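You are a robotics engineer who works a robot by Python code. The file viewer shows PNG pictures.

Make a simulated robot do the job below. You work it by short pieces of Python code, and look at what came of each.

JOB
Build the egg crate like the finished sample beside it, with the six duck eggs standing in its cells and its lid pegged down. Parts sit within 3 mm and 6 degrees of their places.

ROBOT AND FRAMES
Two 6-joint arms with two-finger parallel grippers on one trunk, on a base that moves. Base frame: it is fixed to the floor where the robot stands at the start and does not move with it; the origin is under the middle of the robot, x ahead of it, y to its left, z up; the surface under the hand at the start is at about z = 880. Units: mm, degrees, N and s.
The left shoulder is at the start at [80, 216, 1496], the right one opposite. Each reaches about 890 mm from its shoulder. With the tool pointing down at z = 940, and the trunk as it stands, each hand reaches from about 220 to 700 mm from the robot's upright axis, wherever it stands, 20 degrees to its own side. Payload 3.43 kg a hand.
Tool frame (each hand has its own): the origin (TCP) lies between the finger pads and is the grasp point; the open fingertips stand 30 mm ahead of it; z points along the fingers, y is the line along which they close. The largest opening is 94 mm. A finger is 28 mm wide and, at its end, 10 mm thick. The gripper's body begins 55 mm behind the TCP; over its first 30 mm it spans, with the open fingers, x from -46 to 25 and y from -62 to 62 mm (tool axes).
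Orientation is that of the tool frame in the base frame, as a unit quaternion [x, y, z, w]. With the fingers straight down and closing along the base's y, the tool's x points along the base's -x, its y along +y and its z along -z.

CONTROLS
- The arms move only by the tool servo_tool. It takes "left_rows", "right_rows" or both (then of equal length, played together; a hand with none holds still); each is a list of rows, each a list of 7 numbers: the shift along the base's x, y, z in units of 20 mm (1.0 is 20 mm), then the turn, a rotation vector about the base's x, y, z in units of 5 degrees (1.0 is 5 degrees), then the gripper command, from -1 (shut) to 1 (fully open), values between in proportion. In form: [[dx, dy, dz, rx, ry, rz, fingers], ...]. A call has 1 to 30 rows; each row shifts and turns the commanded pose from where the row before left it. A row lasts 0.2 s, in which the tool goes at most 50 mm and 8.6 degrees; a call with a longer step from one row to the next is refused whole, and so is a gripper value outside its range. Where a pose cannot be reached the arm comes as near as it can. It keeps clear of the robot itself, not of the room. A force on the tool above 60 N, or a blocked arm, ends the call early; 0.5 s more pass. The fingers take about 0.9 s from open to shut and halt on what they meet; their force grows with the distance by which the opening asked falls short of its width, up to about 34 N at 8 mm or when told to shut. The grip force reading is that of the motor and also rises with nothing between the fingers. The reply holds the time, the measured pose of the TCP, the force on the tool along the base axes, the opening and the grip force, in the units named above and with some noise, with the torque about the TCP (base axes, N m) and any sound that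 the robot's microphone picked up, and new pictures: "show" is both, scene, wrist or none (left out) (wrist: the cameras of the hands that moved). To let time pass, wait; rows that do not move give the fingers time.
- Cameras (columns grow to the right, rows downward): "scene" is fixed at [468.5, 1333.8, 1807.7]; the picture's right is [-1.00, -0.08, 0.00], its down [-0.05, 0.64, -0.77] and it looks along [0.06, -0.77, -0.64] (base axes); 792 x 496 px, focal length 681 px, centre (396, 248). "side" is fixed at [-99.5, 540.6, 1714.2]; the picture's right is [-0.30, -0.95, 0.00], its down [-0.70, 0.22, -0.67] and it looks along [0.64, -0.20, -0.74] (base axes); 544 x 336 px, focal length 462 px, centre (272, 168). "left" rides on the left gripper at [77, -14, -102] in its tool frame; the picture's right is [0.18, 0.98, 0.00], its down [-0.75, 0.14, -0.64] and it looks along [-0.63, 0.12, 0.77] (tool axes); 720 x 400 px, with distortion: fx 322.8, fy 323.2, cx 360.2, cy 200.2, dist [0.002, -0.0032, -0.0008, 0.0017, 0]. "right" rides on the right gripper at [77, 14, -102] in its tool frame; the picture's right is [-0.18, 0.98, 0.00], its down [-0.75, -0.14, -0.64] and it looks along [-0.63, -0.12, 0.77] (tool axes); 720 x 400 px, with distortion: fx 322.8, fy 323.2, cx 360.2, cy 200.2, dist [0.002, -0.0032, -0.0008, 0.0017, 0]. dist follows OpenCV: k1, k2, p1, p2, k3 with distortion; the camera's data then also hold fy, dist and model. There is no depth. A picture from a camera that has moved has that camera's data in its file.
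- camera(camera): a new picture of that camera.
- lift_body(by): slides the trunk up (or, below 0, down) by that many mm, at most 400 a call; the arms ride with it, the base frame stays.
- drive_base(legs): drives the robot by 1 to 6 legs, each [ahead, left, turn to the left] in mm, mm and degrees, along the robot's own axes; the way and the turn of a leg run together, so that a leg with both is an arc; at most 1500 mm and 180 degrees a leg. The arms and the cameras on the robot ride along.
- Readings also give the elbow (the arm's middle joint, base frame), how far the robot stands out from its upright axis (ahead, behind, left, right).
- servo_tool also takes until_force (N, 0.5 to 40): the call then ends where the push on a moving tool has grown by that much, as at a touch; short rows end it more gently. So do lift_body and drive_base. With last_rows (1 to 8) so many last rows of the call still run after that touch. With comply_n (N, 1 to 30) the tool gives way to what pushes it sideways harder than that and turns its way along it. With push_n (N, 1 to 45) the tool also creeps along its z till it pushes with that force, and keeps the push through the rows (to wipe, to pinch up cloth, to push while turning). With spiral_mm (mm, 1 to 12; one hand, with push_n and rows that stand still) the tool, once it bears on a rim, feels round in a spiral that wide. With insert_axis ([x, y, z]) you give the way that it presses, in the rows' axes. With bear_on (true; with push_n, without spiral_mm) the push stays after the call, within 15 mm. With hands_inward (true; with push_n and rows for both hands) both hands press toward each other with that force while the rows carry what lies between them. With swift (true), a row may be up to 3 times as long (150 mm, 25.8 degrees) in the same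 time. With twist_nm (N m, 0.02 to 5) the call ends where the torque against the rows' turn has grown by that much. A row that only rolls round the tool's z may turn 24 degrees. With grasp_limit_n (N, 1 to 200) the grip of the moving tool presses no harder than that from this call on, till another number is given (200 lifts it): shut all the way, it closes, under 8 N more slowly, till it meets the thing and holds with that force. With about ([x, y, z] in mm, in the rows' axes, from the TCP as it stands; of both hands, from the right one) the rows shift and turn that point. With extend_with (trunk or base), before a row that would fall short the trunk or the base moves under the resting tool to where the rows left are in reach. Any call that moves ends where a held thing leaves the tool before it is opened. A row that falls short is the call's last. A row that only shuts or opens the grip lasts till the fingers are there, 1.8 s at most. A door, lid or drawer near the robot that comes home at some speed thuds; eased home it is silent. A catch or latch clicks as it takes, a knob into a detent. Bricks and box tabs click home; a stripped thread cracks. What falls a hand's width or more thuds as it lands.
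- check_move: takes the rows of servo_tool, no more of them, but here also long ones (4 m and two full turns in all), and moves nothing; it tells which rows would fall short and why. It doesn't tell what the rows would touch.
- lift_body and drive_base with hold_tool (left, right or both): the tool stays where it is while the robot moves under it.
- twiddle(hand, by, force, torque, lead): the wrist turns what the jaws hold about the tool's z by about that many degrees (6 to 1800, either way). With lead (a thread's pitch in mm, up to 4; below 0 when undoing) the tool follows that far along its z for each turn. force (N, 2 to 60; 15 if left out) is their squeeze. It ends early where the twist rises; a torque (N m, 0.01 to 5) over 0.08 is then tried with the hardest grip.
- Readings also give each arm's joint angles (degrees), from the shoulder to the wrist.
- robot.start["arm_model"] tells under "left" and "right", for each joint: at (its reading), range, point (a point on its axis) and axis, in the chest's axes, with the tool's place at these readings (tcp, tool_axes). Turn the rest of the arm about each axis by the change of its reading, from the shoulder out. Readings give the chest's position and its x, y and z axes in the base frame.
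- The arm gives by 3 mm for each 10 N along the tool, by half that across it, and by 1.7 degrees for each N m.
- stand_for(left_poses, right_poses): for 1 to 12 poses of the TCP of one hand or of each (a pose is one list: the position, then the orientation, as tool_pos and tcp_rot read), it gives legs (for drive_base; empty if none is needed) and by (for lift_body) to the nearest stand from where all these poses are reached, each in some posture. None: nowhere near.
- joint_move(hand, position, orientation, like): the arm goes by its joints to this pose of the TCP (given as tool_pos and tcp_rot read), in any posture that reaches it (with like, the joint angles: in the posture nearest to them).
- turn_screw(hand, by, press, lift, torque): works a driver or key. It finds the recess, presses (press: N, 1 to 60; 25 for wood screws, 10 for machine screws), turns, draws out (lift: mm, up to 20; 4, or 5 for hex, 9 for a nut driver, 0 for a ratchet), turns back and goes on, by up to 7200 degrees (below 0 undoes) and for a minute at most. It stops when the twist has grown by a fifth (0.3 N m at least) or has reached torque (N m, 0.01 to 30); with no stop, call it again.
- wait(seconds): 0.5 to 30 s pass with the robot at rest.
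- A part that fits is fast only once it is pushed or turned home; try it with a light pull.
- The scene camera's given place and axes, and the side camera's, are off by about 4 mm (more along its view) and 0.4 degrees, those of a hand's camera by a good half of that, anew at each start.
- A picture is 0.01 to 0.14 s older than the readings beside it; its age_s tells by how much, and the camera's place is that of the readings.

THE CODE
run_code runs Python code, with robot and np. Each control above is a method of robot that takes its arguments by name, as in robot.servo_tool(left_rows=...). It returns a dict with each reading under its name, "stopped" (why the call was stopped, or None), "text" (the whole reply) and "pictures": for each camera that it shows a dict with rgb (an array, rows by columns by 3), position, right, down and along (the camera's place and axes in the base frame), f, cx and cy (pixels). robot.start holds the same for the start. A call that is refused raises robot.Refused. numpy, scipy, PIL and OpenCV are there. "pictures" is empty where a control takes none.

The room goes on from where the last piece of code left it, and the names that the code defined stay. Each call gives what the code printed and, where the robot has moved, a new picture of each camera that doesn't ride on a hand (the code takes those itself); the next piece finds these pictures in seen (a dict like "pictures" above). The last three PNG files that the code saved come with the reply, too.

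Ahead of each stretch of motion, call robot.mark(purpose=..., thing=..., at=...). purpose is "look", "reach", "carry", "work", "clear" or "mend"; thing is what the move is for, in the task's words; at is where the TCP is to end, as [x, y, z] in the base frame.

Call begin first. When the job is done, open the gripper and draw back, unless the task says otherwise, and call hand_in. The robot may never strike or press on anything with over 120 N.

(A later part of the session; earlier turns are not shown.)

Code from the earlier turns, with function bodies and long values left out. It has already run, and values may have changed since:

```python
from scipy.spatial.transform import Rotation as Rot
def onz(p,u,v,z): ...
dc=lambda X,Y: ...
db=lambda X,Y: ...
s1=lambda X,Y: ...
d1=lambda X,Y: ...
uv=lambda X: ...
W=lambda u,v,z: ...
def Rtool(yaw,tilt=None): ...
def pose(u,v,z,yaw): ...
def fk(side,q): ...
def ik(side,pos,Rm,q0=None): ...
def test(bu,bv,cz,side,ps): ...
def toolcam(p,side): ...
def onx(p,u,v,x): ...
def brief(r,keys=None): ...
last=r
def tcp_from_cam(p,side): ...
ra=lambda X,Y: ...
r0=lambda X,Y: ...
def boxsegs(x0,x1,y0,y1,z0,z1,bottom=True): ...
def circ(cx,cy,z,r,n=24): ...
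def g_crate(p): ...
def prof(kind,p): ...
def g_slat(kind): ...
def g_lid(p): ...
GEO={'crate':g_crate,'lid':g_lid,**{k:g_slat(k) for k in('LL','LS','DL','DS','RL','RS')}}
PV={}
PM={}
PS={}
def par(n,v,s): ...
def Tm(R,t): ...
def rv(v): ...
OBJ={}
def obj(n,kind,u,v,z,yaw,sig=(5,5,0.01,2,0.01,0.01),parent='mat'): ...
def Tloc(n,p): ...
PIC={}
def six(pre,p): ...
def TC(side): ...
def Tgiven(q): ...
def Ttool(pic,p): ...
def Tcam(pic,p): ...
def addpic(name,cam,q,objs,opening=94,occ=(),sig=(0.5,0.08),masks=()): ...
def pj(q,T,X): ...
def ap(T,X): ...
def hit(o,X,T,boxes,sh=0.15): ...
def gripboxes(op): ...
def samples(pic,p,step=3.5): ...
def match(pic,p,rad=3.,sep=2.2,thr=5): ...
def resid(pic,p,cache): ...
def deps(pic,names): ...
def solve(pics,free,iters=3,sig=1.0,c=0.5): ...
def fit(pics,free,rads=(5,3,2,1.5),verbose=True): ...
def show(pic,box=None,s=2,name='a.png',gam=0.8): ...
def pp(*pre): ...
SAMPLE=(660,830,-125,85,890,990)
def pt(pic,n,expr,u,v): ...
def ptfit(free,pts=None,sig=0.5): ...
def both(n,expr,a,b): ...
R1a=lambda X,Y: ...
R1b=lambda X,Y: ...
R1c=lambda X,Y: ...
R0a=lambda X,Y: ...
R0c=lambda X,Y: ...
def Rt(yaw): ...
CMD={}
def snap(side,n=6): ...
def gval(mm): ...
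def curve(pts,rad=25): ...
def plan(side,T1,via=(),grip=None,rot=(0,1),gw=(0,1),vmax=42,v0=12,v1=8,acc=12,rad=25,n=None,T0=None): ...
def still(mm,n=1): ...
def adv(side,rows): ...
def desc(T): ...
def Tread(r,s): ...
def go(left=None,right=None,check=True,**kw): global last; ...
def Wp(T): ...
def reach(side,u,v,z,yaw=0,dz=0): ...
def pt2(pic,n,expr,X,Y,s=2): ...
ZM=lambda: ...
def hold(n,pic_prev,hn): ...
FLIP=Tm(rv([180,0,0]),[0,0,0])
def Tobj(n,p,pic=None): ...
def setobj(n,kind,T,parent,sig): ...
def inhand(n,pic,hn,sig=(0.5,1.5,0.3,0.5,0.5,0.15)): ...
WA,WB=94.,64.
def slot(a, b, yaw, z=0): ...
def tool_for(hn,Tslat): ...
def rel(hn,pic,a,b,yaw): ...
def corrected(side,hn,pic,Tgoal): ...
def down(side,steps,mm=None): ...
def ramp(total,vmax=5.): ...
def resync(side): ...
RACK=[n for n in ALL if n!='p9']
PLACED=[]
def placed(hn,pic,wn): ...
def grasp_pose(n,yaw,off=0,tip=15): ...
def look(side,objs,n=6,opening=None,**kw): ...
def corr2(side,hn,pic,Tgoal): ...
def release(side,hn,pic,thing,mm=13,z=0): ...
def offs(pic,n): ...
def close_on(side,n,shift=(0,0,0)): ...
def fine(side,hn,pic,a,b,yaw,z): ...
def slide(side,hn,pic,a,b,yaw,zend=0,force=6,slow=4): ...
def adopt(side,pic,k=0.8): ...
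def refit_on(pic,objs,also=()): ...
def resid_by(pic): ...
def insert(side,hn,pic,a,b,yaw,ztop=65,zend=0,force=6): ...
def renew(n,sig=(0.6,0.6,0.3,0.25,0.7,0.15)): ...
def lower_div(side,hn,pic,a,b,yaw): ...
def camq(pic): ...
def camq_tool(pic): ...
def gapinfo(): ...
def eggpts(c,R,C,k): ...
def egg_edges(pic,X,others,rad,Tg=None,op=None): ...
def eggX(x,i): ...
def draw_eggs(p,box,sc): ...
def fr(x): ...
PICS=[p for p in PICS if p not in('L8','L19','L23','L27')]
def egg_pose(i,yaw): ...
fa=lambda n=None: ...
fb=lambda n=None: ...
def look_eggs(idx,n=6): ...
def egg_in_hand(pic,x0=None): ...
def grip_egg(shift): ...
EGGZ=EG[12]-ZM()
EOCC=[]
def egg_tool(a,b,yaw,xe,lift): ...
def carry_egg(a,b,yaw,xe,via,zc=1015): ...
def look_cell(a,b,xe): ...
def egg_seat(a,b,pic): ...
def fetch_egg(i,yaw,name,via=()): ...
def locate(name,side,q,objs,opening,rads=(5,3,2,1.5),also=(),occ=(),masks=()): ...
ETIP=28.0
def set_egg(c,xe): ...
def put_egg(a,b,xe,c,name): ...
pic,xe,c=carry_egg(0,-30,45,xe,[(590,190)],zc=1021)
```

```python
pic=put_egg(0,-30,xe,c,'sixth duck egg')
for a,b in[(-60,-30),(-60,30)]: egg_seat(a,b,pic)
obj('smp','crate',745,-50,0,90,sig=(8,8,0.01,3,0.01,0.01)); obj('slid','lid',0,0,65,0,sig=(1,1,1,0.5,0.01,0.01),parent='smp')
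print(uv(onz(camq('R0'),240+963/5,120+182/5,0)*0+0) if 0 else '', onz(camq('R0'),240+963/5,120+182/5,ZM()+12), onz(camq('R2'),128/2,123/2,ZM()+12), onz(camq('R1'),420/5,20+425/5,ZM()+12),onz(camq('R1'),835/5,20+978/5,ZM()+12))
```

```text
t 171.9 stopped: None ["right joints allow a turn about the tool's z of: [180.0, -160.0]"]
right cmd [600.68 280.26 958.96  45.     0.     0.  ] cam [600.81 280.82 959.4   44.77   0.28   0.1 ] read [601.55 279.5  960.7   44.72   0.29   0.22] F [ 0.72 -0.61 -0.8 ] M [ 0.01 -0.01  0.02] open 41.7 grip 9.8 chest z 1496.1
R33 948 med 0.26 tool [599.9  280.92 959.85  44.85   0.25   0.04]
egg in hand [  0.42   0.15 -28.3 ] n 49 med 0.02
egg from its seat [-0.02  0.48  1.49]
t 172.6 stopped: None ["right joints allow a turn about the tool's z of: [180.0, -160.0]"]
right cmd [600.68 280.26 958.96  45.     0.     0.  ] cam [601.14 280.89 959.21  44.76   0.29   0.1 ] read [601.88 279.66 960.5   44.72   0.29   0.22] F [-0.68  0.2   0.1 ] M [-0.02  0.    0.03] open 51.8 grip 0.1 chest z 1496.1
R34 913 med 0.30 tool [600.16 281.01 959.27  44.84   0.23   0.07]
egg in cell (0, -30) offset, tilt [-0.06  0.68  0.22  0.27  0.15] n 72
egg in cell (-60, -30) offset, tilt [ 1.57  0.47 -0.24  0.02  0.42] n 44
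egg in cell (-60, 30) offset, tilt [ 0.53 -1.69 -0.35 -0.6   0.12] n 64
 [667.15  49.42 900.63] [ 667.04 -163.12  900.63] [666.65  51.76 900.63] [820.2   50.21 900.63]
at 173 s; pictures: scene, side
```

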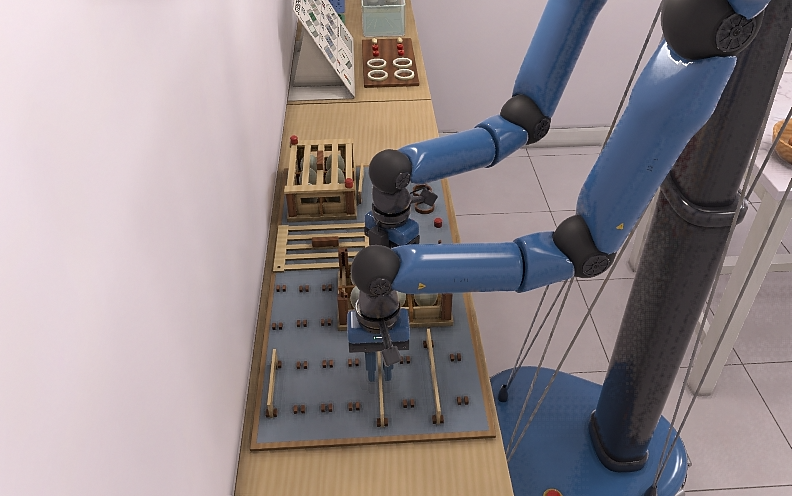

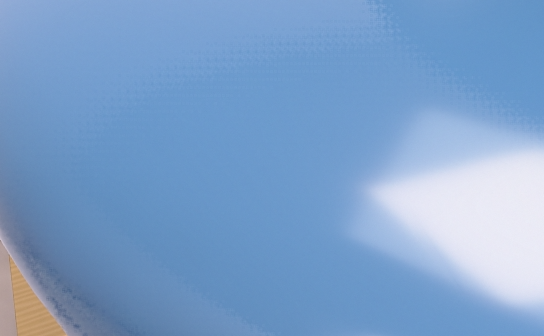

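```python
obj('smp','crate',743.7,-56,0,89.7,sig=(3,3,0.01,1,0.01,0.01)); sg=(0.7,0.7,0.5,0.2,0.01,0.01)
obj('slid','lid',0,0,65,0,sig=sg,parent='smp')
SM=['smp','slid']
for n,k,a,b,z,y in[('sa','LL',0,64,0,0),('sb','RL',0,64,28.5,0),('sc','DS',30,0,0,90),('sd','DS',-30,0,0,90),('se','LS',94,0,0,90),('sf','RS',94,0,28.5,90),('sg','DL',0,0,0,0)]:
    obj(n,k,a,b,z,y,sig=sg,parent='smp'); SM.append(n)
SIN=(Tobj('smp',PV),[(-90,90,-60,60,0,64)])
for p in('R0','R1','R2','L5'):
    PIC[p]['objs']=PIC[p]['objs']+SM; PIC[p]['occ']=[SIN]
fit(['R0','R1','R2','L5'],lambda n:n.split('.')[0] in SM,rads=(3,2,1.5)); pp(*SM); resid_by('R2')
show('R2',(0,30,360,300),4,'a.png')
```

```text
R0 779 med|r| 0.18; R1 1506 med|r| 0.16; R2 1027 med|r| 0.21; L5 1626 med|r| 0.17; 
smp u=743.04(0.11) v=-56.54(0.08) yaw=89.95(0.05)
slid u=-0.82(0.20) v=-0.28(0.19) z=64.41(0.13) yaw=-0.22(0.08)
sa u=0.04(0.41) v=63.66(0.34) z=0.07(0.39) yaw=-0.08(0.13)
sb u=0.23(0.26) v=64.22(0.33) z=28.40(0.36) yaw=-0.05(0.13)
sc u=29.89(0.59) v=-0.09(0.48) z=0.06(0.46) yaw=90.01(0.20)
sd u=-29.84(0.35) v=0.05(0.52) z=-0.03(0.46) yaw=89.98(0.19)
se u=93.42(0.38) v=-0.04(0.45) z=0.39(0.37) yaw=89.97(0.18)
sf u=93.80(0.40) v=0.00(0.37) z=28.43(0.36) yaw=89.99(0.18)
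sg u=-0.55(0.41) v=-0.20(0.43) z=0.24(0.39) yaw=-0.02(0.18)
{'crate': (188, 0.28), 'p8': (24, 0.29), 'p11': (122, 0.1), 'lid': (78, 0.18), 'smp': (108, 0.24), 'slid': (358, 0.22), 'sa': (81, 0.23), 'sb': (57, 0.06), 'sd': (11, 0.15)}
at 173 s; pictures: a.png
```

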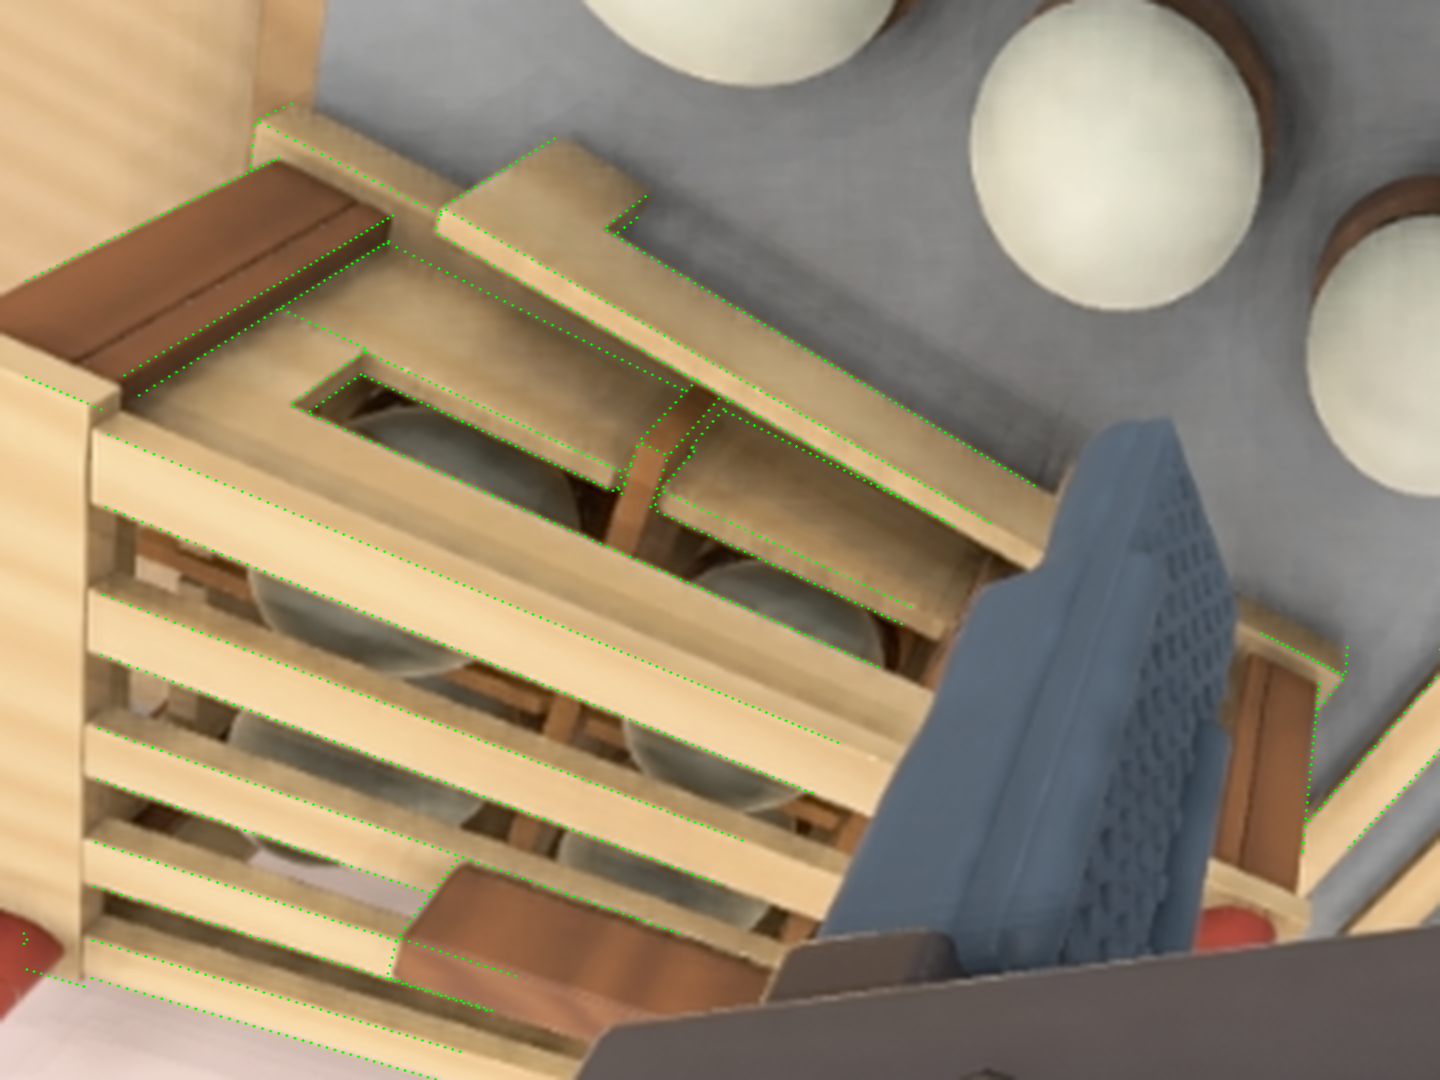

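```python
PHI=13.
def p11_pose(back=0,bias=0):
    T=Tobj('p11',PV); R=T[:3,:3]@rv([-PHI,0,0])@Rt(0); yF=-2.5-2+10/np.cos(np.radians(PHI))-13.5*np.tan(np.radians(PHI))+bias
    F=ap(T,np.array([[8,yF,23.]]))[0]; return Tm(R,F-R[:,2]*(30+back))
def grip_cloud(op):
    w=op/2+0.75; P=[]
    for s in(-1,1):
        for (z0,z1,t0,xx) in((4,30,10.4,14),(-40,4,15.9,15),(-55,-40,18,18)):
            g=np.array(np.meshgrid(np.linspace(-xx,xx,9),[s*w,s*(w+t0)],np.linspace(z0,z1,16))).reshape(3,-1).T; P.append(g)
    P.append(np.array(np.meshgrid(np.linspace(-46,25,9),np.linspace(-51,51,15),[-55,-85])).reshape(3,-1).T)
    return np.vstack(P)
def clear(T,op,names):
    X=ap(T,grip_cloud(op)); out={}
    for n in names:
        Y=ap(np.linalg.inv(Tobj(n,PV)),X)
        out[n]=round(float(min(np.linalg.norm(np.maximum(np.maximum(np.array(b[0::2])-Y,Y-np.array(b[1::2])),0),axis=1).min() for b in GEO[OBJ[n]['kind']](PV)[1])),1)
    return out
for back in(0,10,20,40): print(back,desc(p11_pose(back)),clear(p11_pose(back),20,['p11','smp','slid','sa','sb','sc','sd']))
TR=p11_pose(21,1.5); c=CMD['right'][:3,3]; t2=p11_pose(85,1.5)[:3,3]
rows=plan('right',TR,via=[(c[0],c[1],1022),(610,60,1025),t2],grip=20,gw=(0.2,0.6),rot=(0.14,0.8),rad=[22,50,25],v0=8,v1=4,acc=8); print(len(rows))
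robot.mark(purpose='reach',thing='loose end rail of the crate',at=Wp(p11_pose()))
go(right=rows,grasp_limit_n=200)
SAMPLE0=SAMPLE; SAMPLE=SIN
pic=look('right',['p11','lid','crate']+SM,n=8); resid_by(pic)
D=np.linalg.inv(p11_pose())@Ttool(pic,PV); print(D[:3,3],Rot.from_matrix(D[:3,:3]).as_rotvec(degrees=True))
show(pic,(0,0,720,300),2,'a.png')
```

```text
0 [644.9  -57.2  940.86  85.63  -0.99 -12.96] {'p11': 2.7, 'smp': 13.8, 'slid': 4.7, 'sa': 3.7, 'sb': 4.7, 'sc': 16.1, 'sd': 10.6}
10 [642.65 -57.03 950.61  85.63  -0.99 -12.96] {'p11': 2.8, 'smp': 23.8, 'slid': 4.6, 'sa': 6.0, 'sb': 5.8, 'sc': 16.1, 'sd': 10.8}
20 [640.41 -56.86 960.35  85.63  -0.99 -12.96] {'p11': 8.4, 'smp': 33.8, 'slid': 4.8, 'sa': 10.6, 'sb': 8.1, 'sc': 17.3, 'sd': 13.1}
40 [635.92 -56.52 979.84  85.63  -0.99 -12.96] {'p11': 27.8, 'smp': 53.8, 'slid': 10.2, 'sa': 29.1, 'sb': 12.1, 'sc': 30.9, 'sd': 29.5}
16
t 176.1 stopped: None ["right joints allow a turn about the tool's z of: [270.0, -70.0]"]
right cmd [638.69 -56.73 961.32  85.63  -0.99 -12.96] cam [639.94 -55.23 960.93  85.34  -0.99 -12.4 ] read [639.96 -56.52 959.7   85.33  -1.13 -12.38] F [-0.72 -0.81 -0.6 ] M [ 0.01  0.02 -0.01] open 19.9 grip 0.1 chest z 1496.1
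R35 885 med 0.21 tool [639.46 -56.29 960.74  85.39  -0.91 -12.34]
{'p11': (162, 0.13), 'smp': (31, 0.36), 'slid': (548, 0.22), 'sa': (90, 0.34), 'sb': (35, 0.13), 'sd': (19, 0.23)}
[ -0.5    0.88 -20.6 ] [-0.63 -0.03  0.25]
at 176 s; pictures: scene, side, a.png
```

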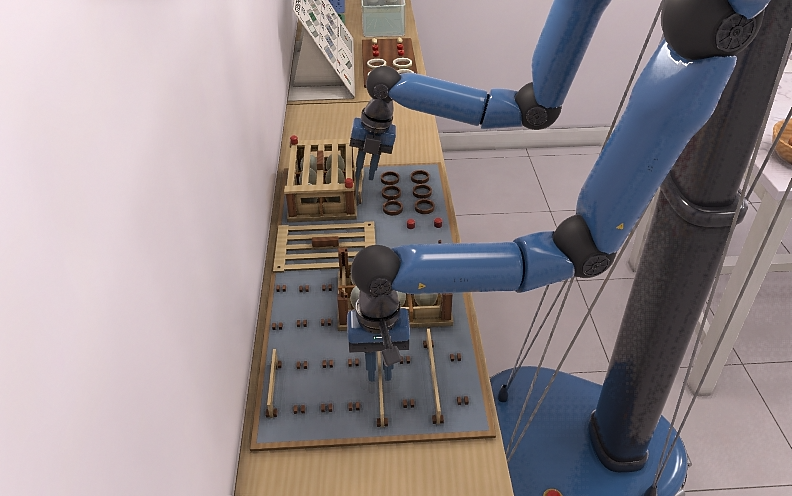

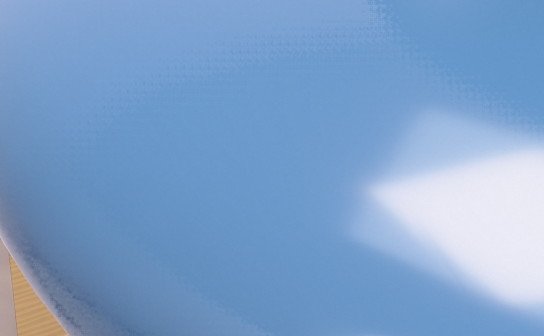

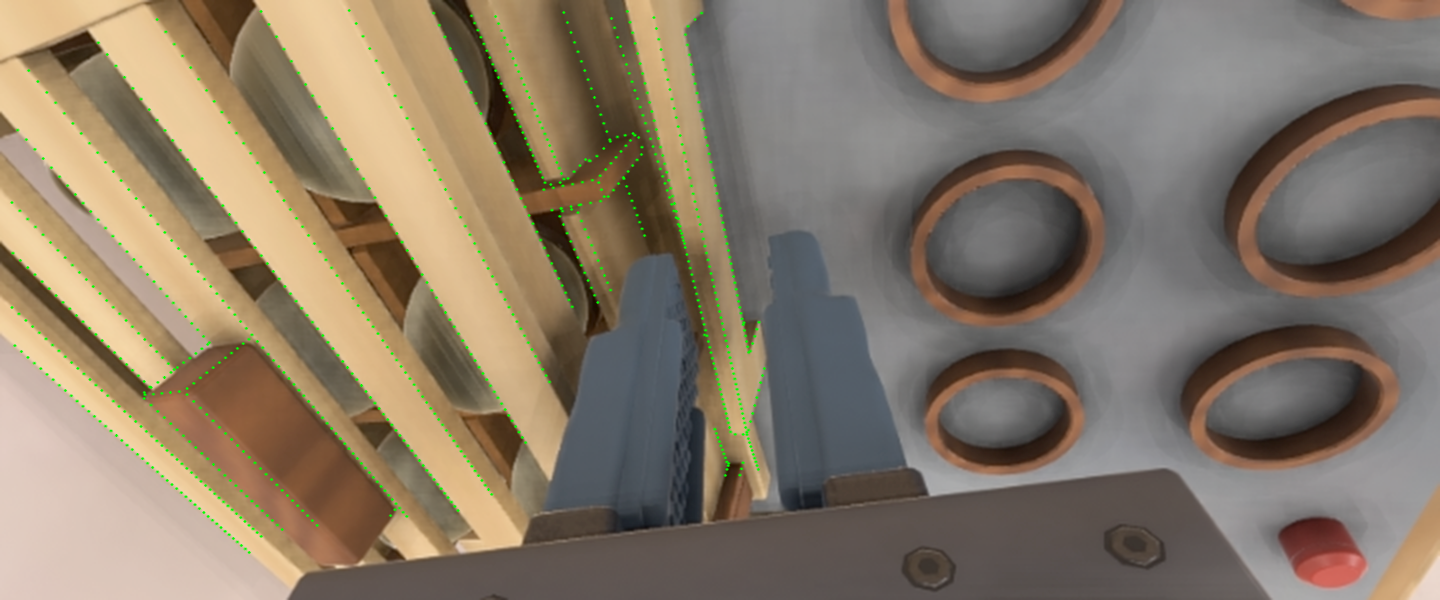

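```python
Tt=Ttool(pic,PV); G=p11_pose(); T=CMD['right'].copy(); T[:3,3]+=G[:3,3]-Tt[:3,3]+G[:3,1]*(-0.1)
mid=T[:3,3]-G[:3,2]*16
r=go(right=plan('right',T,via=[mid],rad=2,vmax=4,v0=5,v1=3),until_force=4)
if r['stopped']: resync('right')
pic=look('right',['p11']+SM,n=8); resid_by(pic)
D=np.linalg.inv(p11_pose())@Ttool(pic,PV); print(D[:3,3],Rot.from_matrix(D[:3,:3]).as_rotvec(degrees=True)); print(clear(Ttool(pic,PV),20,['p11','smp','slid','sa','sb','sc','sd']))
show(pic,(200,0,520,280),3,'a.png')
```

```text
t 177.8 stopped: None ["right joints allow a turn about the tool's z of: [270.0, -70.0]"]
right cmd [644.23 -57.66 941.47  85.63  -0.99 -12.96] cam [645.59 -58.08 938.82  85.33  -0.96 -12.46] read [645.46 -59.81 939.1   85.33  -1.13 -12.38] F [ 0.59  1.33 -0.5 ] M [-0.05  0.01  0.  ] open 19.9 grip 0.1 chest z 1496.1
R36 763 med 0.25 tool [644.48 -58.12 939.48  85.43  -0.95 -12.39]
{'p11': (159, 0.16), 'smp': (12, 0.6), 'slid': (434, 0.29), 'sa': (88, 0.38), 'sb': (45, 0.09), 'sc': (2, 0.24), 'sd': (23, 0.11)}
[0.95 0.65 1.27] [-0.57  0.01  0.21]
{'p11': 1.9, 'smp': 12.5, 'slid': 5.1, 'sa': 4.3, 'sb': 5.3, 'sc': 17.0, 'sd': 9.6}
at 178 s; pictures: scene, side, a.png
```

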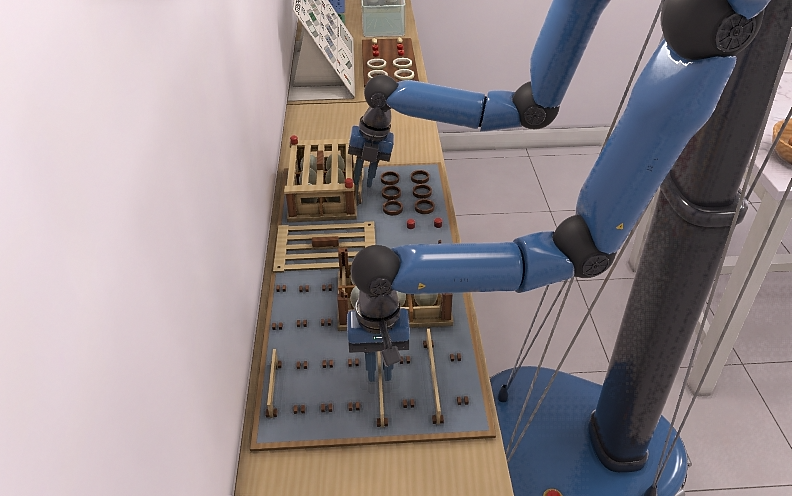

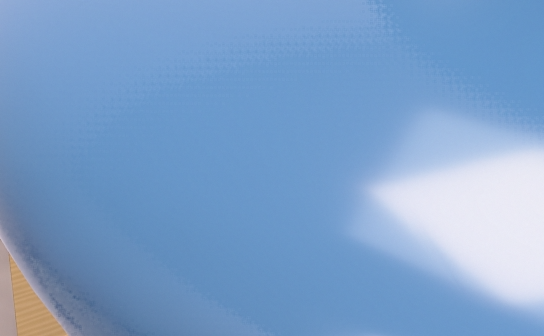

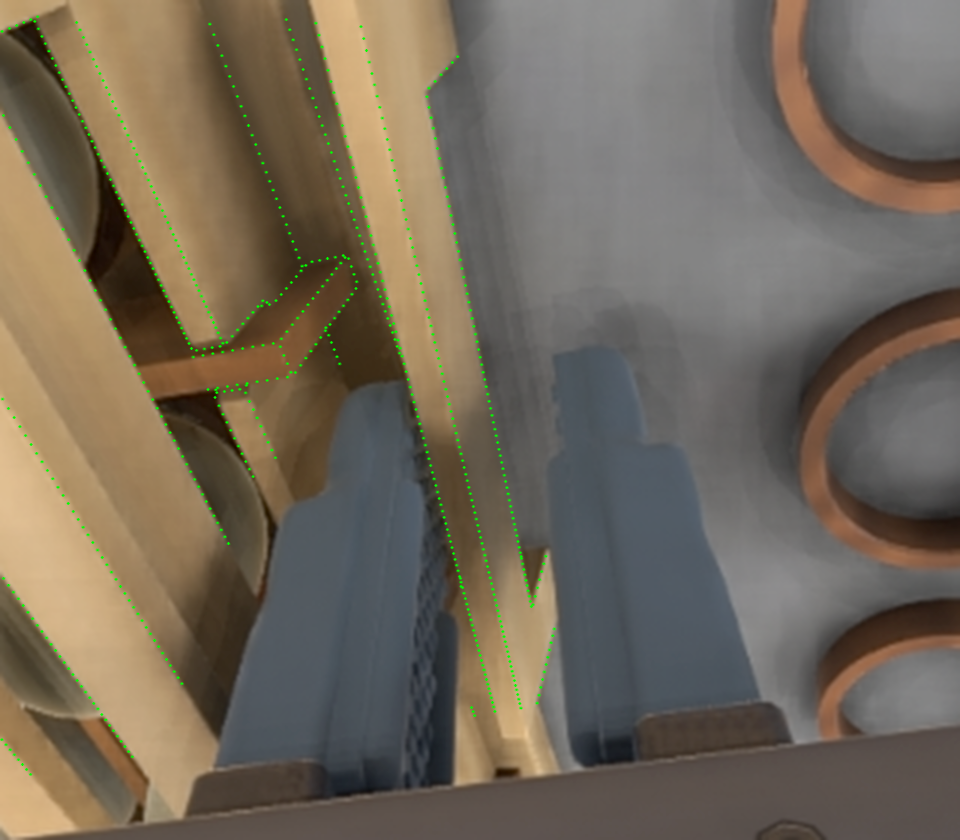

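```python
Tin=np.linalg.inv(Ttool(pic,PV)@FLIP)@Tobj('p11',PV); print(Tin[:3,3])
go(right=still(15)+still(10)+still(0),check=False)
RACK.remove('p11')
pic=look('right',SM,n=8,opening=5,occ=[(Ttool(pic,PV),[(-55,70,-3,3,14,53)])])
obj('h11','RS',Tin[0,3],0,Tin[2,3]-0.3,180,sig=(0.5,0.2,1.0,0.15,0.3,0.3),parent='tool')
PIC[pic]['objs'].append('h11'); PIC[pic]['occ']=[SIN]
fit([pic],lambda m:m.split('.')[0] in(pic,'h11'),rads=(3,2,1.5)); pp('h11'); resid_by(pic)
print(ap(Tobj('h11',PV,pic),np.array([[-59,2.5,0],[59,2.5,0],[59,-2.5,0]])),ZM())
show(pic,(200,0,520,280),3,'a.png'); hn='h11'
```

```text
[  7.05  -1.4  -51.76]
t 179.0 stopped: None ["right joints allow a turn about the tool's z of: [270.0, -70.0]"]
right cmd [644.23 -57.66 941.47  85.63  -0.99 -12.96] cam [645.07 -58.01 939.11  85.34  -0.96 -12.44] read [644.95 -59.84 939.4   85.33  -1.13 -12.38] F [-0.11 -0.09  0.8 ] M [-0.01  0.    0.  ] open 4.1 grip 33.4 chest z 1496.1
R37 656 med 0.26 tool [644.17 -58.23 939.55  85.34  -0.99 -12.42]
R37 736 med|r| 0.23; 
h11 u=7.14(0.43) v=0.17(0.12) z=-51.99(0.86) yaw=180.09(0.12) rx=0.22(0.21) ry=0.01(0.30)
{'smp': (20, 0.12), 'slid': (450, 0.28), 'sa': (111, 0.3), 'sb': (54, 0.2), 'sd': (20, 0.33), 'h11': (81, 0.15)}
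[[ 647.79 -124.87  888.3 ]
 [ 657.21   -7.24  888.28]
 [ 662.08   -7.63  889.34]] 888.63038122822
at 179 s; pictures: scene, side, a.png
```

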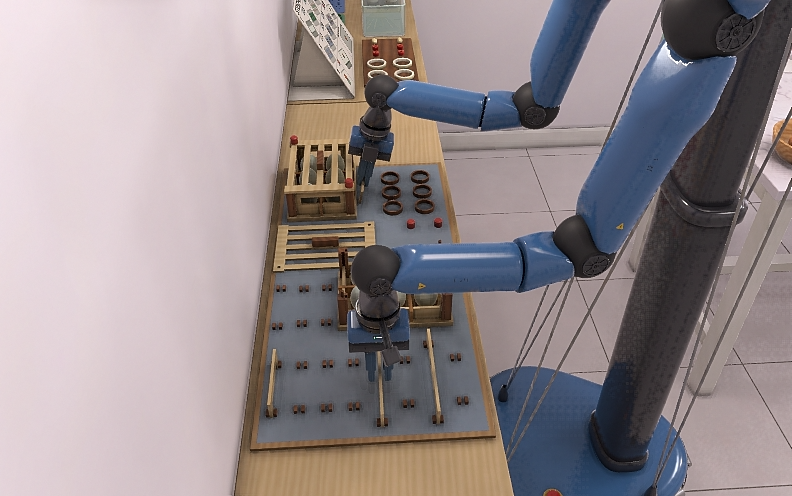

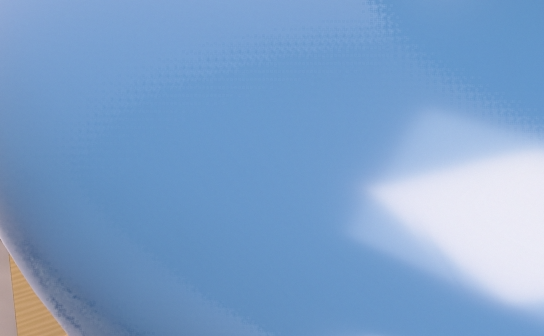

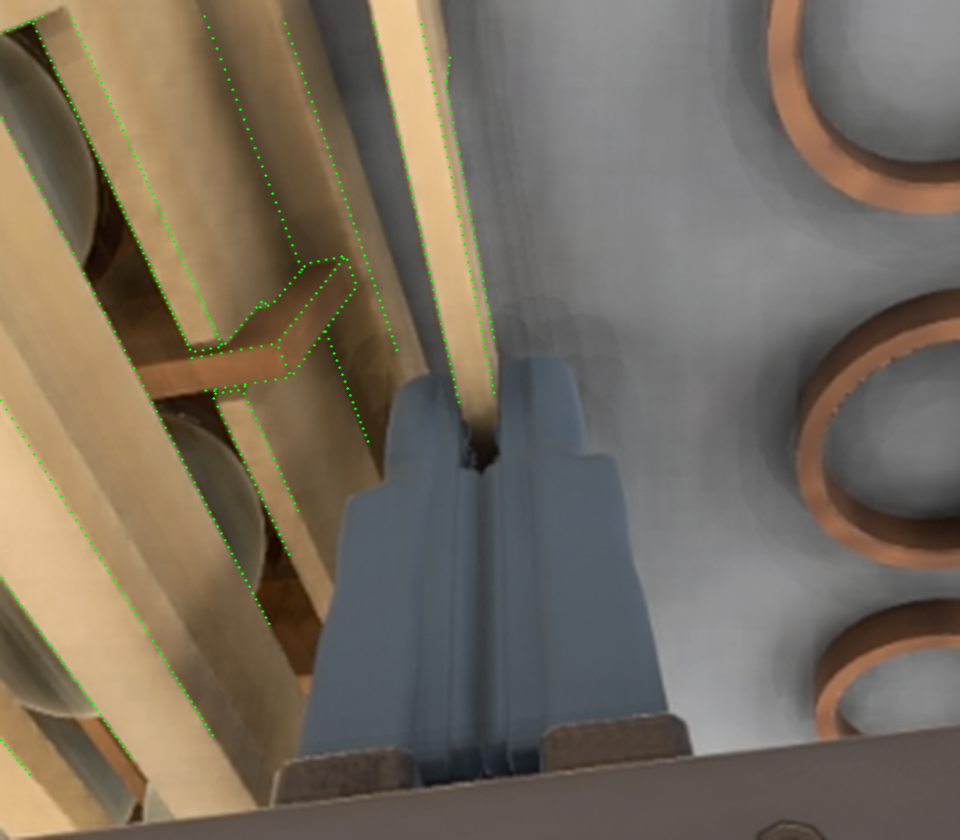

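```python
PV['h11.z']=PM['h11.z']=-51.7; PS['h11.z']=0.3; adopt('right',pic,0.7)
TR=tool_for(hn,slot(-WA,0.5,90,70)); print(desc(TR)); c=CMD['right']; t=TR[:3,3]
p1_=c[:3,3]-c[:3,2]*85+[-4,0,0]
robot.mark(purpose='carry',thing='near end rail of the crate',at=Wp(tool_for(hn,slot(-WA,0,90,28.5))))
rows=plan('right',TR,via=[p1_,(575,200,1030),(560,t[1],1039),(t[0]+4,t[1],1037)],rot=(0.2,0.7),rad=[30,50,30,10],v0=6,v1=4,acc=8); print(len(rows))
r=go(right=rows)
pic=look('right',['crate','lid','p8']+PLACED+[hn],occ=EOCC,n=8); print(rel(hn,pic,-WA,0,90)); resid_by(pic)
show(pic,(0,0,720,300),2,'a.png')
```

```text
[ 505.57  318.34 1022.29   89.58    0.01   -0.22]
17
t 182.9 stopped: None ["right joints allow a turn about the tool's z of: [210.0, -120.0]"]
right cmd [ 505.57  318.34 1022.29   89.58    0.01   -0.22] cam [ 506.64  316.6  1022.78   89.41   -0.02    0.35] read [ 506.64  316.97 1023.3    89.54   -0.06    0.25] F [0.2  0.68 0.  ] M [0.03 0.05 0.  ] open 4.1 grip 34.1 chest z 1496.1
R38 409 med 0.24 tool [ 505.05  317.39 1022.59   89.51    0.01    0.29]
[-0.46  0.98 70.3   0.5   0.   -0.07]
{'crate': (142, 0.21), 'w9': (55, 1.27), 'w4b': (16, 0.12), 'w3b': (29, 0.77), 'w10b': (13, 0.1), 'w6bb': (45, 0.39), 'w2': (24, 0.13), 'w7': (21, 0.28), 'h11': (64, 0.15)}
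at 183 s; pictures: scene, side, a.png
```

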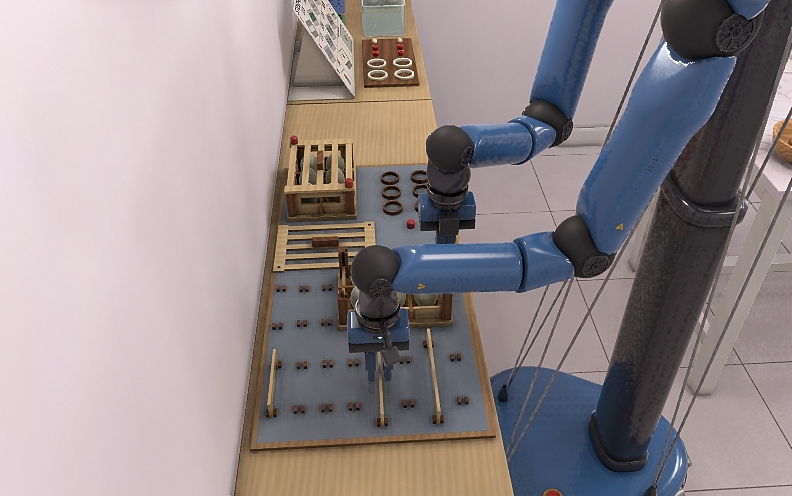

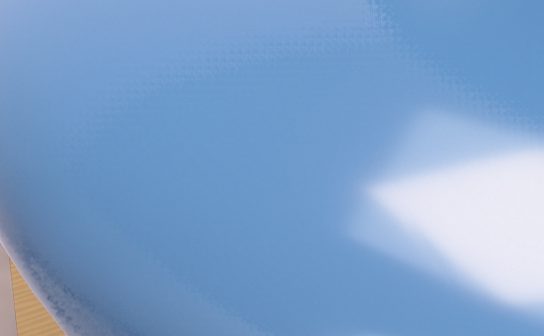

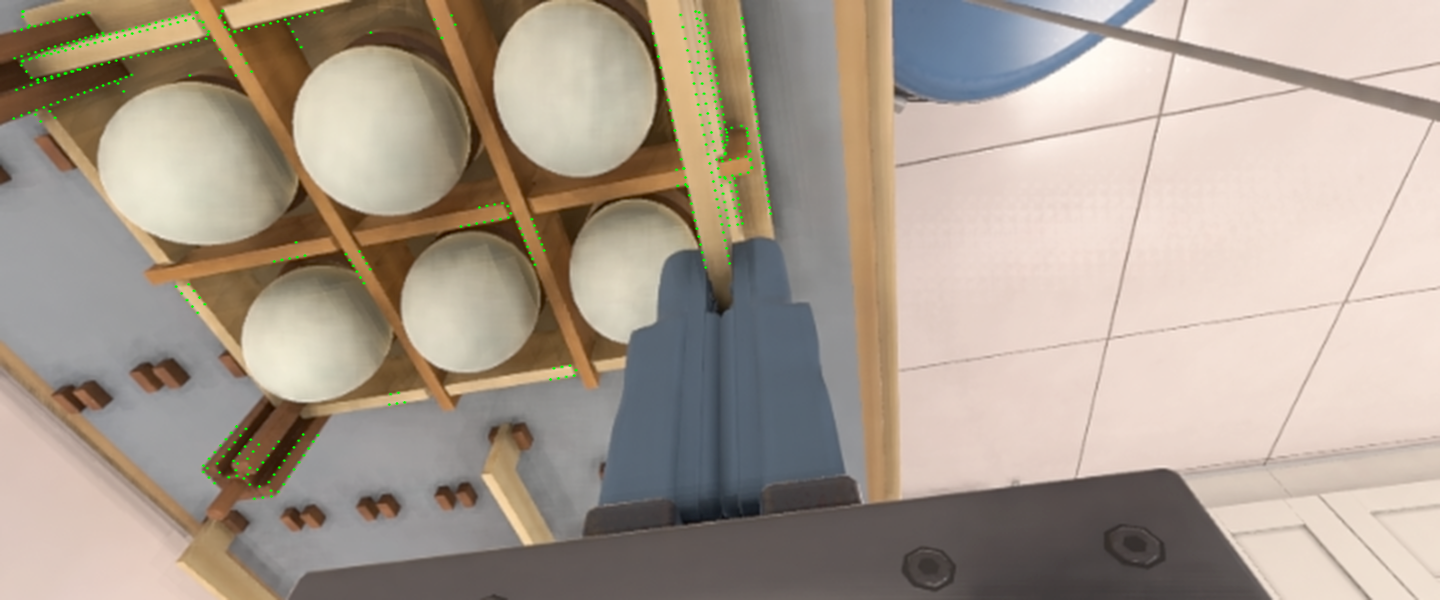

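```python
_hit0=hit
def hit(o,X,T,boxes,sh=0.15):
    bx=[b for b in boxes if len(b)==6]; h=_hit0(o,X,T,bx,sh) if bx else np.zeros(len(X),bool)
    el=[b for b in boxes if len(b)==5]
    if el:
        Ti=np.linalg.inv(T); o2=ap(Ti,o[None])[0]; Y=ap(Ti,X)
        for cx,cy,cz,R,C in el:
            s=np.array([R,R,C]); a=(o2-[cx,cy,cz])/s; D=(Y-o2)/s; t=np.clip(-(D@a)/(D*D).sum(1),0,1); h|=np.linalg.norm(a+D*t[:,None],axis=1)<1
    return h
CELLS=[(60,30),(-60,30),(0,30),(60,-30),(-60,-30),(0,-30)]
def eocc(k): return [(Tobj('crate',PV),[(a,b,29,24.8,31.5) for a,b in CELLS[:k]])]
EOCC=eocc(6)
for n in list(PLACED): renew(n)
RP=['R9','R19','R24','R29','R34','R38']
for p,k in zip(RP,(1,3,4,5,6,6)):
    PIC[p]['occ']=[SIN]+eocc(k); PIC[p]['objs']=['crate','lid']+PLACED+(['h11','p1'] if p=='R38' else [])+(['p8'] if p in('R19','R9') else [])
fit(RP,lambda n:n.split('.')[0] in RP+PLACED+['h11'],rads=(3,2,1.5)); pp(*PLACED,'h11'); print(rel(hn,pic,-WA,0,90)); resid_by(pic)
PICS=[p for p in PICS if p!='R7']+RP
fit(PICS,lambda n:True,rads=(2,1.5),verbose=False); pp('crate','right','h11'); print(rel(hn,pic,-WA,0,90)); resid_by(pic)
show(pic,(0,0,460,280),3,'a.png')
```

```text
R9 1118 med|r| 0.19; R19 1021 med|r| 0.18; R24 870 med|r| 0.15; R29 954 med|r| 0.21; R34 1205 med|r| 0.24; R38 797 med|r| 0.13; 
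w9b u=0.77(0.16) v=-64.29(0.07) z=0.18(0.10) yaw=179.95(0.04) rx=0.10(0.16) ry=-0.05(0.08)
w4bb u=0.89(0.15) v=63.50(0.11) z=0.30(0.11) yaw=179.95(0.05) rx=0.21(0.22) ry=-0.03(0.09)
w3bb u=-93.32(0.08) v=-0.43(0.21) z=0.29(0.13) yaw=90.04(0.05) rx=-0.25(0.17) ry=-0.02(0.12)
w10bb u=94.88(0.23) v=-0.68(0.39) z=0.19(0.25) yaw=90.02(0.11) rx=-0.89(0.37) ry=-0.08(0.14)
w6bbb u=0.66(0.09) v=-0.54(0.09) z=0.18(0.09) yaw=179.84(0.03) rx=0.23(0.17) ry=-0.07(0.06)
w2b u=30.89(0.13) v=-0.50(0.09) z=0.12(0.16) yaw=90.29(0.08) rx=-0.86(0.25) ry=0.02(0.12)
w7b u=-29.22(0.08) v=-0.54(0.10) z=0.11(0.11) yaw=89.89(0.04) rx=-0.08(0.17) ry=0.10(0.09)
h11 u=7.05(0.50) v=0.12(0.13) z=-51.67(0.30) yaw=180.08(0.12) rx=0.21(0.22) ry=0.03(0.30)
[-0.45  1.06 70.32  0.46 -0.07 -0.11]
{'crate': (182, 0.21), 'w9b': (35, 0.14), 'w4bb': (66, 0.14), 'w3bb': (20, 0.18), 'w10bb': (44, 0.12), 'w6bbb': (155, 0.15), 'w2b': (92, 0.07), 'w7b': (115, 0.07), 'h11': (61, 0.18), 'p1': (27, 0.32)}
crate u=600.17(0.20) v=310.22(0.19) yaw=-0.36(0.05)
right x=-2.24(0.13) rx=0.14(0.04) y=-0.25(0.30) ry=-0.06(0.04) z=0.26(0.37) rz=-0.03(0.05)
h11 u=7.05(0.50) v=0.09(0.15) z=-51.68(0.30) yaw=180.08(0.13) rx=0.17(0.23) ry=0.03(0.30)
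[-0.62  1.03 70.21  0.45 -0.   -0.12]
{'crate': (185, 0.2), 'w9b': (34, 0.12), 'w4bb': (66, 0.16), 'w3bb': (20, 0.18), 'w10bb': (45, 0.1), 'w6bbb': (157, 0.14), 'w2b': (97, 0.07), 'w7b': (115, 0.07), 'h11': (61, 0.21), 'p1': (27, 0.18)}
at 183 s; pictures: a.png
```

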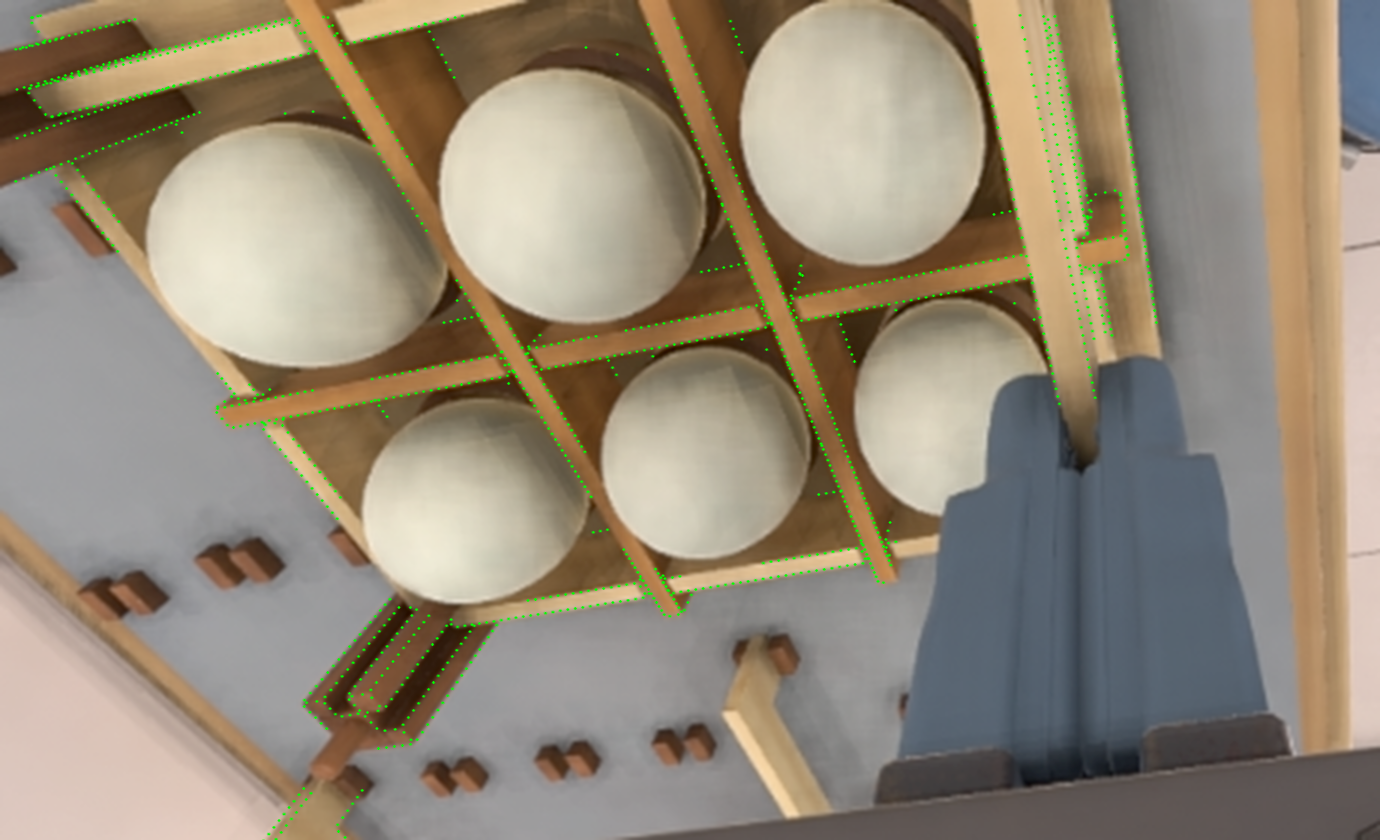

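```python
def scene_objs(): return ['crate']+[n for n in RACK if n!='crate']+PLACED
def fine(side,hn,pic,a,b,yaw,z):
    T=corr2(side,hn,pic,slot(a,b,yaw,z)); go(**{side:plan(side,T,n=2)},check=False)
    pic=look(side,scene_objs()+[hn],occ=EOCC); print('now',rel(hn,pic,a,b,yaw)); return pic
def slide(side,hn,pic,a,b,yaw,zend=28.5,force=6,slow=4):
    z=rel(hn,pic,a,b,yaw)[2]; rest=z-1.5*slow-zend-4.5
    rows=down(side,[1.5]*slow+ramp(rest)+[2.2,1.3,0.8,0.6,0.5])
    r=go(**{side:rows},until_force=force); print('rows',len(rows))
    if r['stopped']: resync(side)
    pic=look(side,scene_objs()+[hn],occ=EOCC); print('in slot',rel(hn,pic,a,b,yaw)); return pic
pic=fine('right',hn,pic,-WA-0.05,0,90,67.5)
e=rel(hn,pic,-WA,0,90)
if abs(e[1])+abs(e[5])*1.03<0.55 and abs(e[0])<1.1:
    pic=slide('right',hn,pic,-WA,0,90); show(pic,(0,0,720,300),1.5,'a.png')
```

```text
t 183.6 stopped: None ["right joints allow a turn about the tool's z of: [210.0, -120.0]"]
right cmd [ 506.54  318.95 1019.58   89.69    0.01   -0.22] cam [ 506.72  318.3  1020.82   89.46    0.08    0.33] read [ 506.46  318.51 1019.4    89.54   -0.06    0.25] F [-0.91  0.03 -0.3 ] M [-0.03 -0.02 -0.01] open 4.1 grip 33.6 chest z 1496.1
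R39 820 med 0.13 tool [ 505.56  318.47 1020.32   89.43    0.08    0.24]
now [ 0.68  0.77 68.01  0.42 -0.04 -0.13]
at 184 s; pictures: scene, side
```

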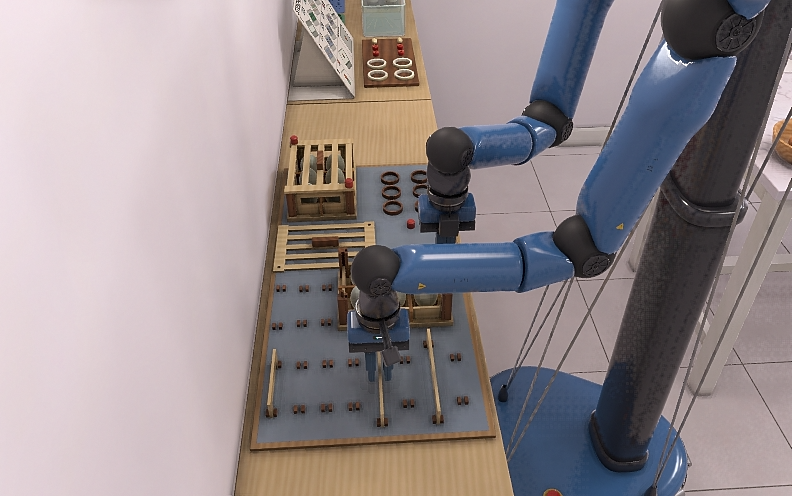

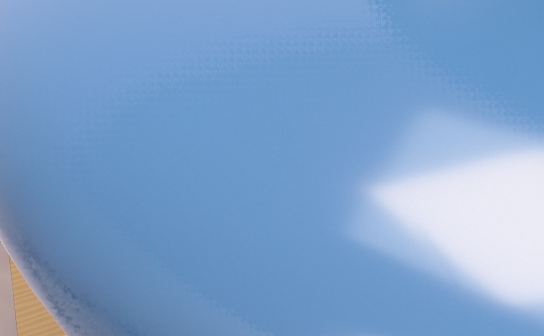

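```python
pic=fine('right',hn,pic,-WA,0.2,90,66.8)
e=rel(hn,pic,-WA,0,90)
if abs(e[1])+abs(e[5])*1.03<0.6 and abs(e[0])<1.1:
    pic=slide('right',hn,pic,-WA,0,90); show(pic,(0,0,720,300),1.5,'a.png')
```

```text
t 184.5 stopped: None ["right joints allow a turn about the tool's z of: [210.0, -120.0]"]
right cmd [ 507.34  318.47 1018.38   89.83    0.01   -0.22] cam [ 506.5   317.86 1017.73   89.96    0.07    0.26] read [ 508.51  319.44 1019.7    90.03    0.1     0.24] F [1.02 0.77 1.  ] M [ 0.01 -0.01  0.  ] open 4.1 grip 34.3 chest z 1496.1
R40 800 med 0.14 tool [ 506.26  317.79 1018.19   89.95    0.08    0.21]
now [-0.19  0.03 65.87  0.38 -0.05  0.39]
t 187.8 stopped: None ["right joints allow a turn about the tool's z of: [210.0, -120.0]"]
right cmd [507.34 318.47 980.11  89.83   0.01  -0.22] cam [508.36 317.37 980.06  89.89  -0.06   0.21] read [508.72 318.1  981.7   89.7   -0.06   0.25] F [-1.74 -0.87  0.4 ] M [-0.06  0.04 -0.09] open 4.1 grip 34.0 chest z 1496.1
rows 15
R41 750 med 0.14 tool [506.49 318.44 980.71  89.75   0.01   0.23]
in slot [ 0.59 -0.17 28.41  0.4   0.03  0.19]
at 188 s; pictures: scene, side, a.png
```

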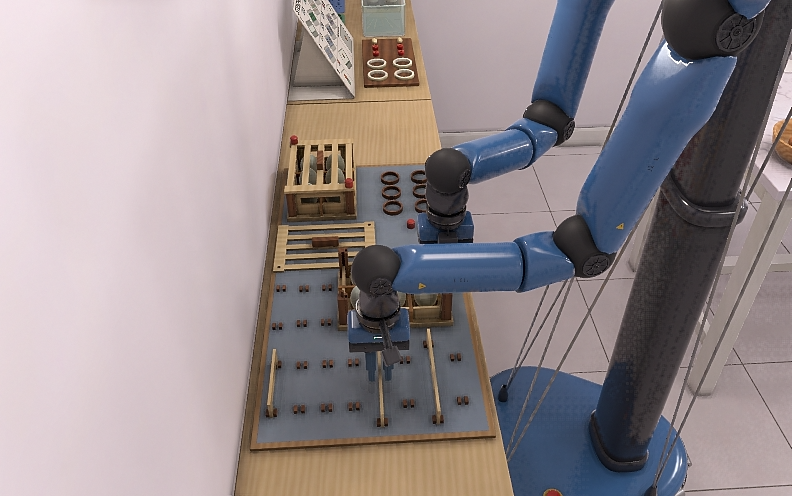

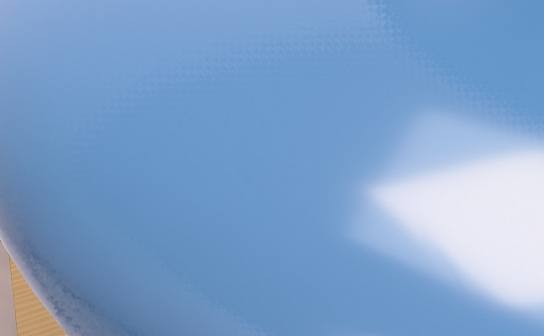

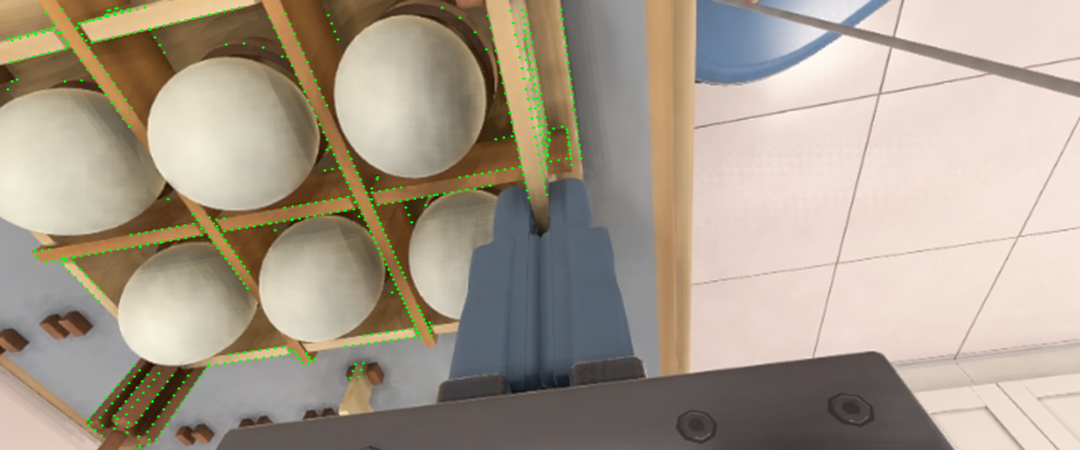

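```python
release('right',hn,pic,'near end rail of the crate',mm=12,z=28.5); adopt('right',pic,0.7)
TR=Tm(Rt(PV['lid.yaw']),[PV['lid.u'],PV['lid.v'],995]); c=CMD['right'][:3,3]
robot.mark(purpose='reach',thing='lid of the crate',at=Wp(TR))
rows=plan('right',TR,via=[(c[0],c[1],1027),(600,180,1027)],grip=26,gw=(0.25,0.7),rot=(0.15,0.95),rad=[22,70],v0=8,v1=6,acc=10); print(len(rows))
go(right=rows)
picR=look('right',scene_objs()+SM,occ=EOCC,n=8); resid_by(picR)
show(picR,(0,0,720,300),2,'a.png')
last['left_opening']=15.6
pic=look('left',scene_objs(),occ=EOCC); d=offs(pic,'p5')
```

```text
t 188.7 stopped: None ["right joints allow a turn about the tool's z of: [210.0, -120.0]"]
right cmd [507.34 318.47 980.11  89.83   0.01  -0.22] cam [508.75 317.56 979.52  89.89  -0.09   0.24] read [509.15 318.24 981.2   89.7   -0.06   0.25] F [-0.65  0.39  0.  ] M [ 0.    0.01 -0.01] open 11.6 grip 0.0 chest z 1496.1
16
t 192.4 stopped: None ["right joints allow a turn about the tool's z of: [160.0, -180.0]"]
right cmd [733.94 141.03 995.    -0.18   0.    -0.  ] cam [736.6  140.96 995.64  -0.13   0.47   0.04] read [735.7  139.67 996.    -0.09   0.47   0.08] F [ 0.18 -0.13 -0.2 ] M [ 0.02 -0.01  0.03] open 25.9 grip 0.2 chest z 1496.1
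R42 1232 med 0.16 tool [736.09 139.62 995.37  -0.05   0.51  -0.03]
{'crate': (46, 0.43), 'lid': (451, 0.15), 'smp': (169, 0.19), 'slid': (390, 0.16), 'sa': (1, 0.22), 'sc': (8, 0.77), 'se': (84, 0.25), 'sf': (63, 0.08), 'sg': (20, 0.12)}
L39 470 med 0.10 tool [635.75 513.15 942.27 -90.54   0.15  -0.22]
p5 in tool [-0.02 -0.4  53.6 ] lateral shift to centre [-0.19  0.    0.  ]
at 192 s; pictures: scene, side, a.png
```

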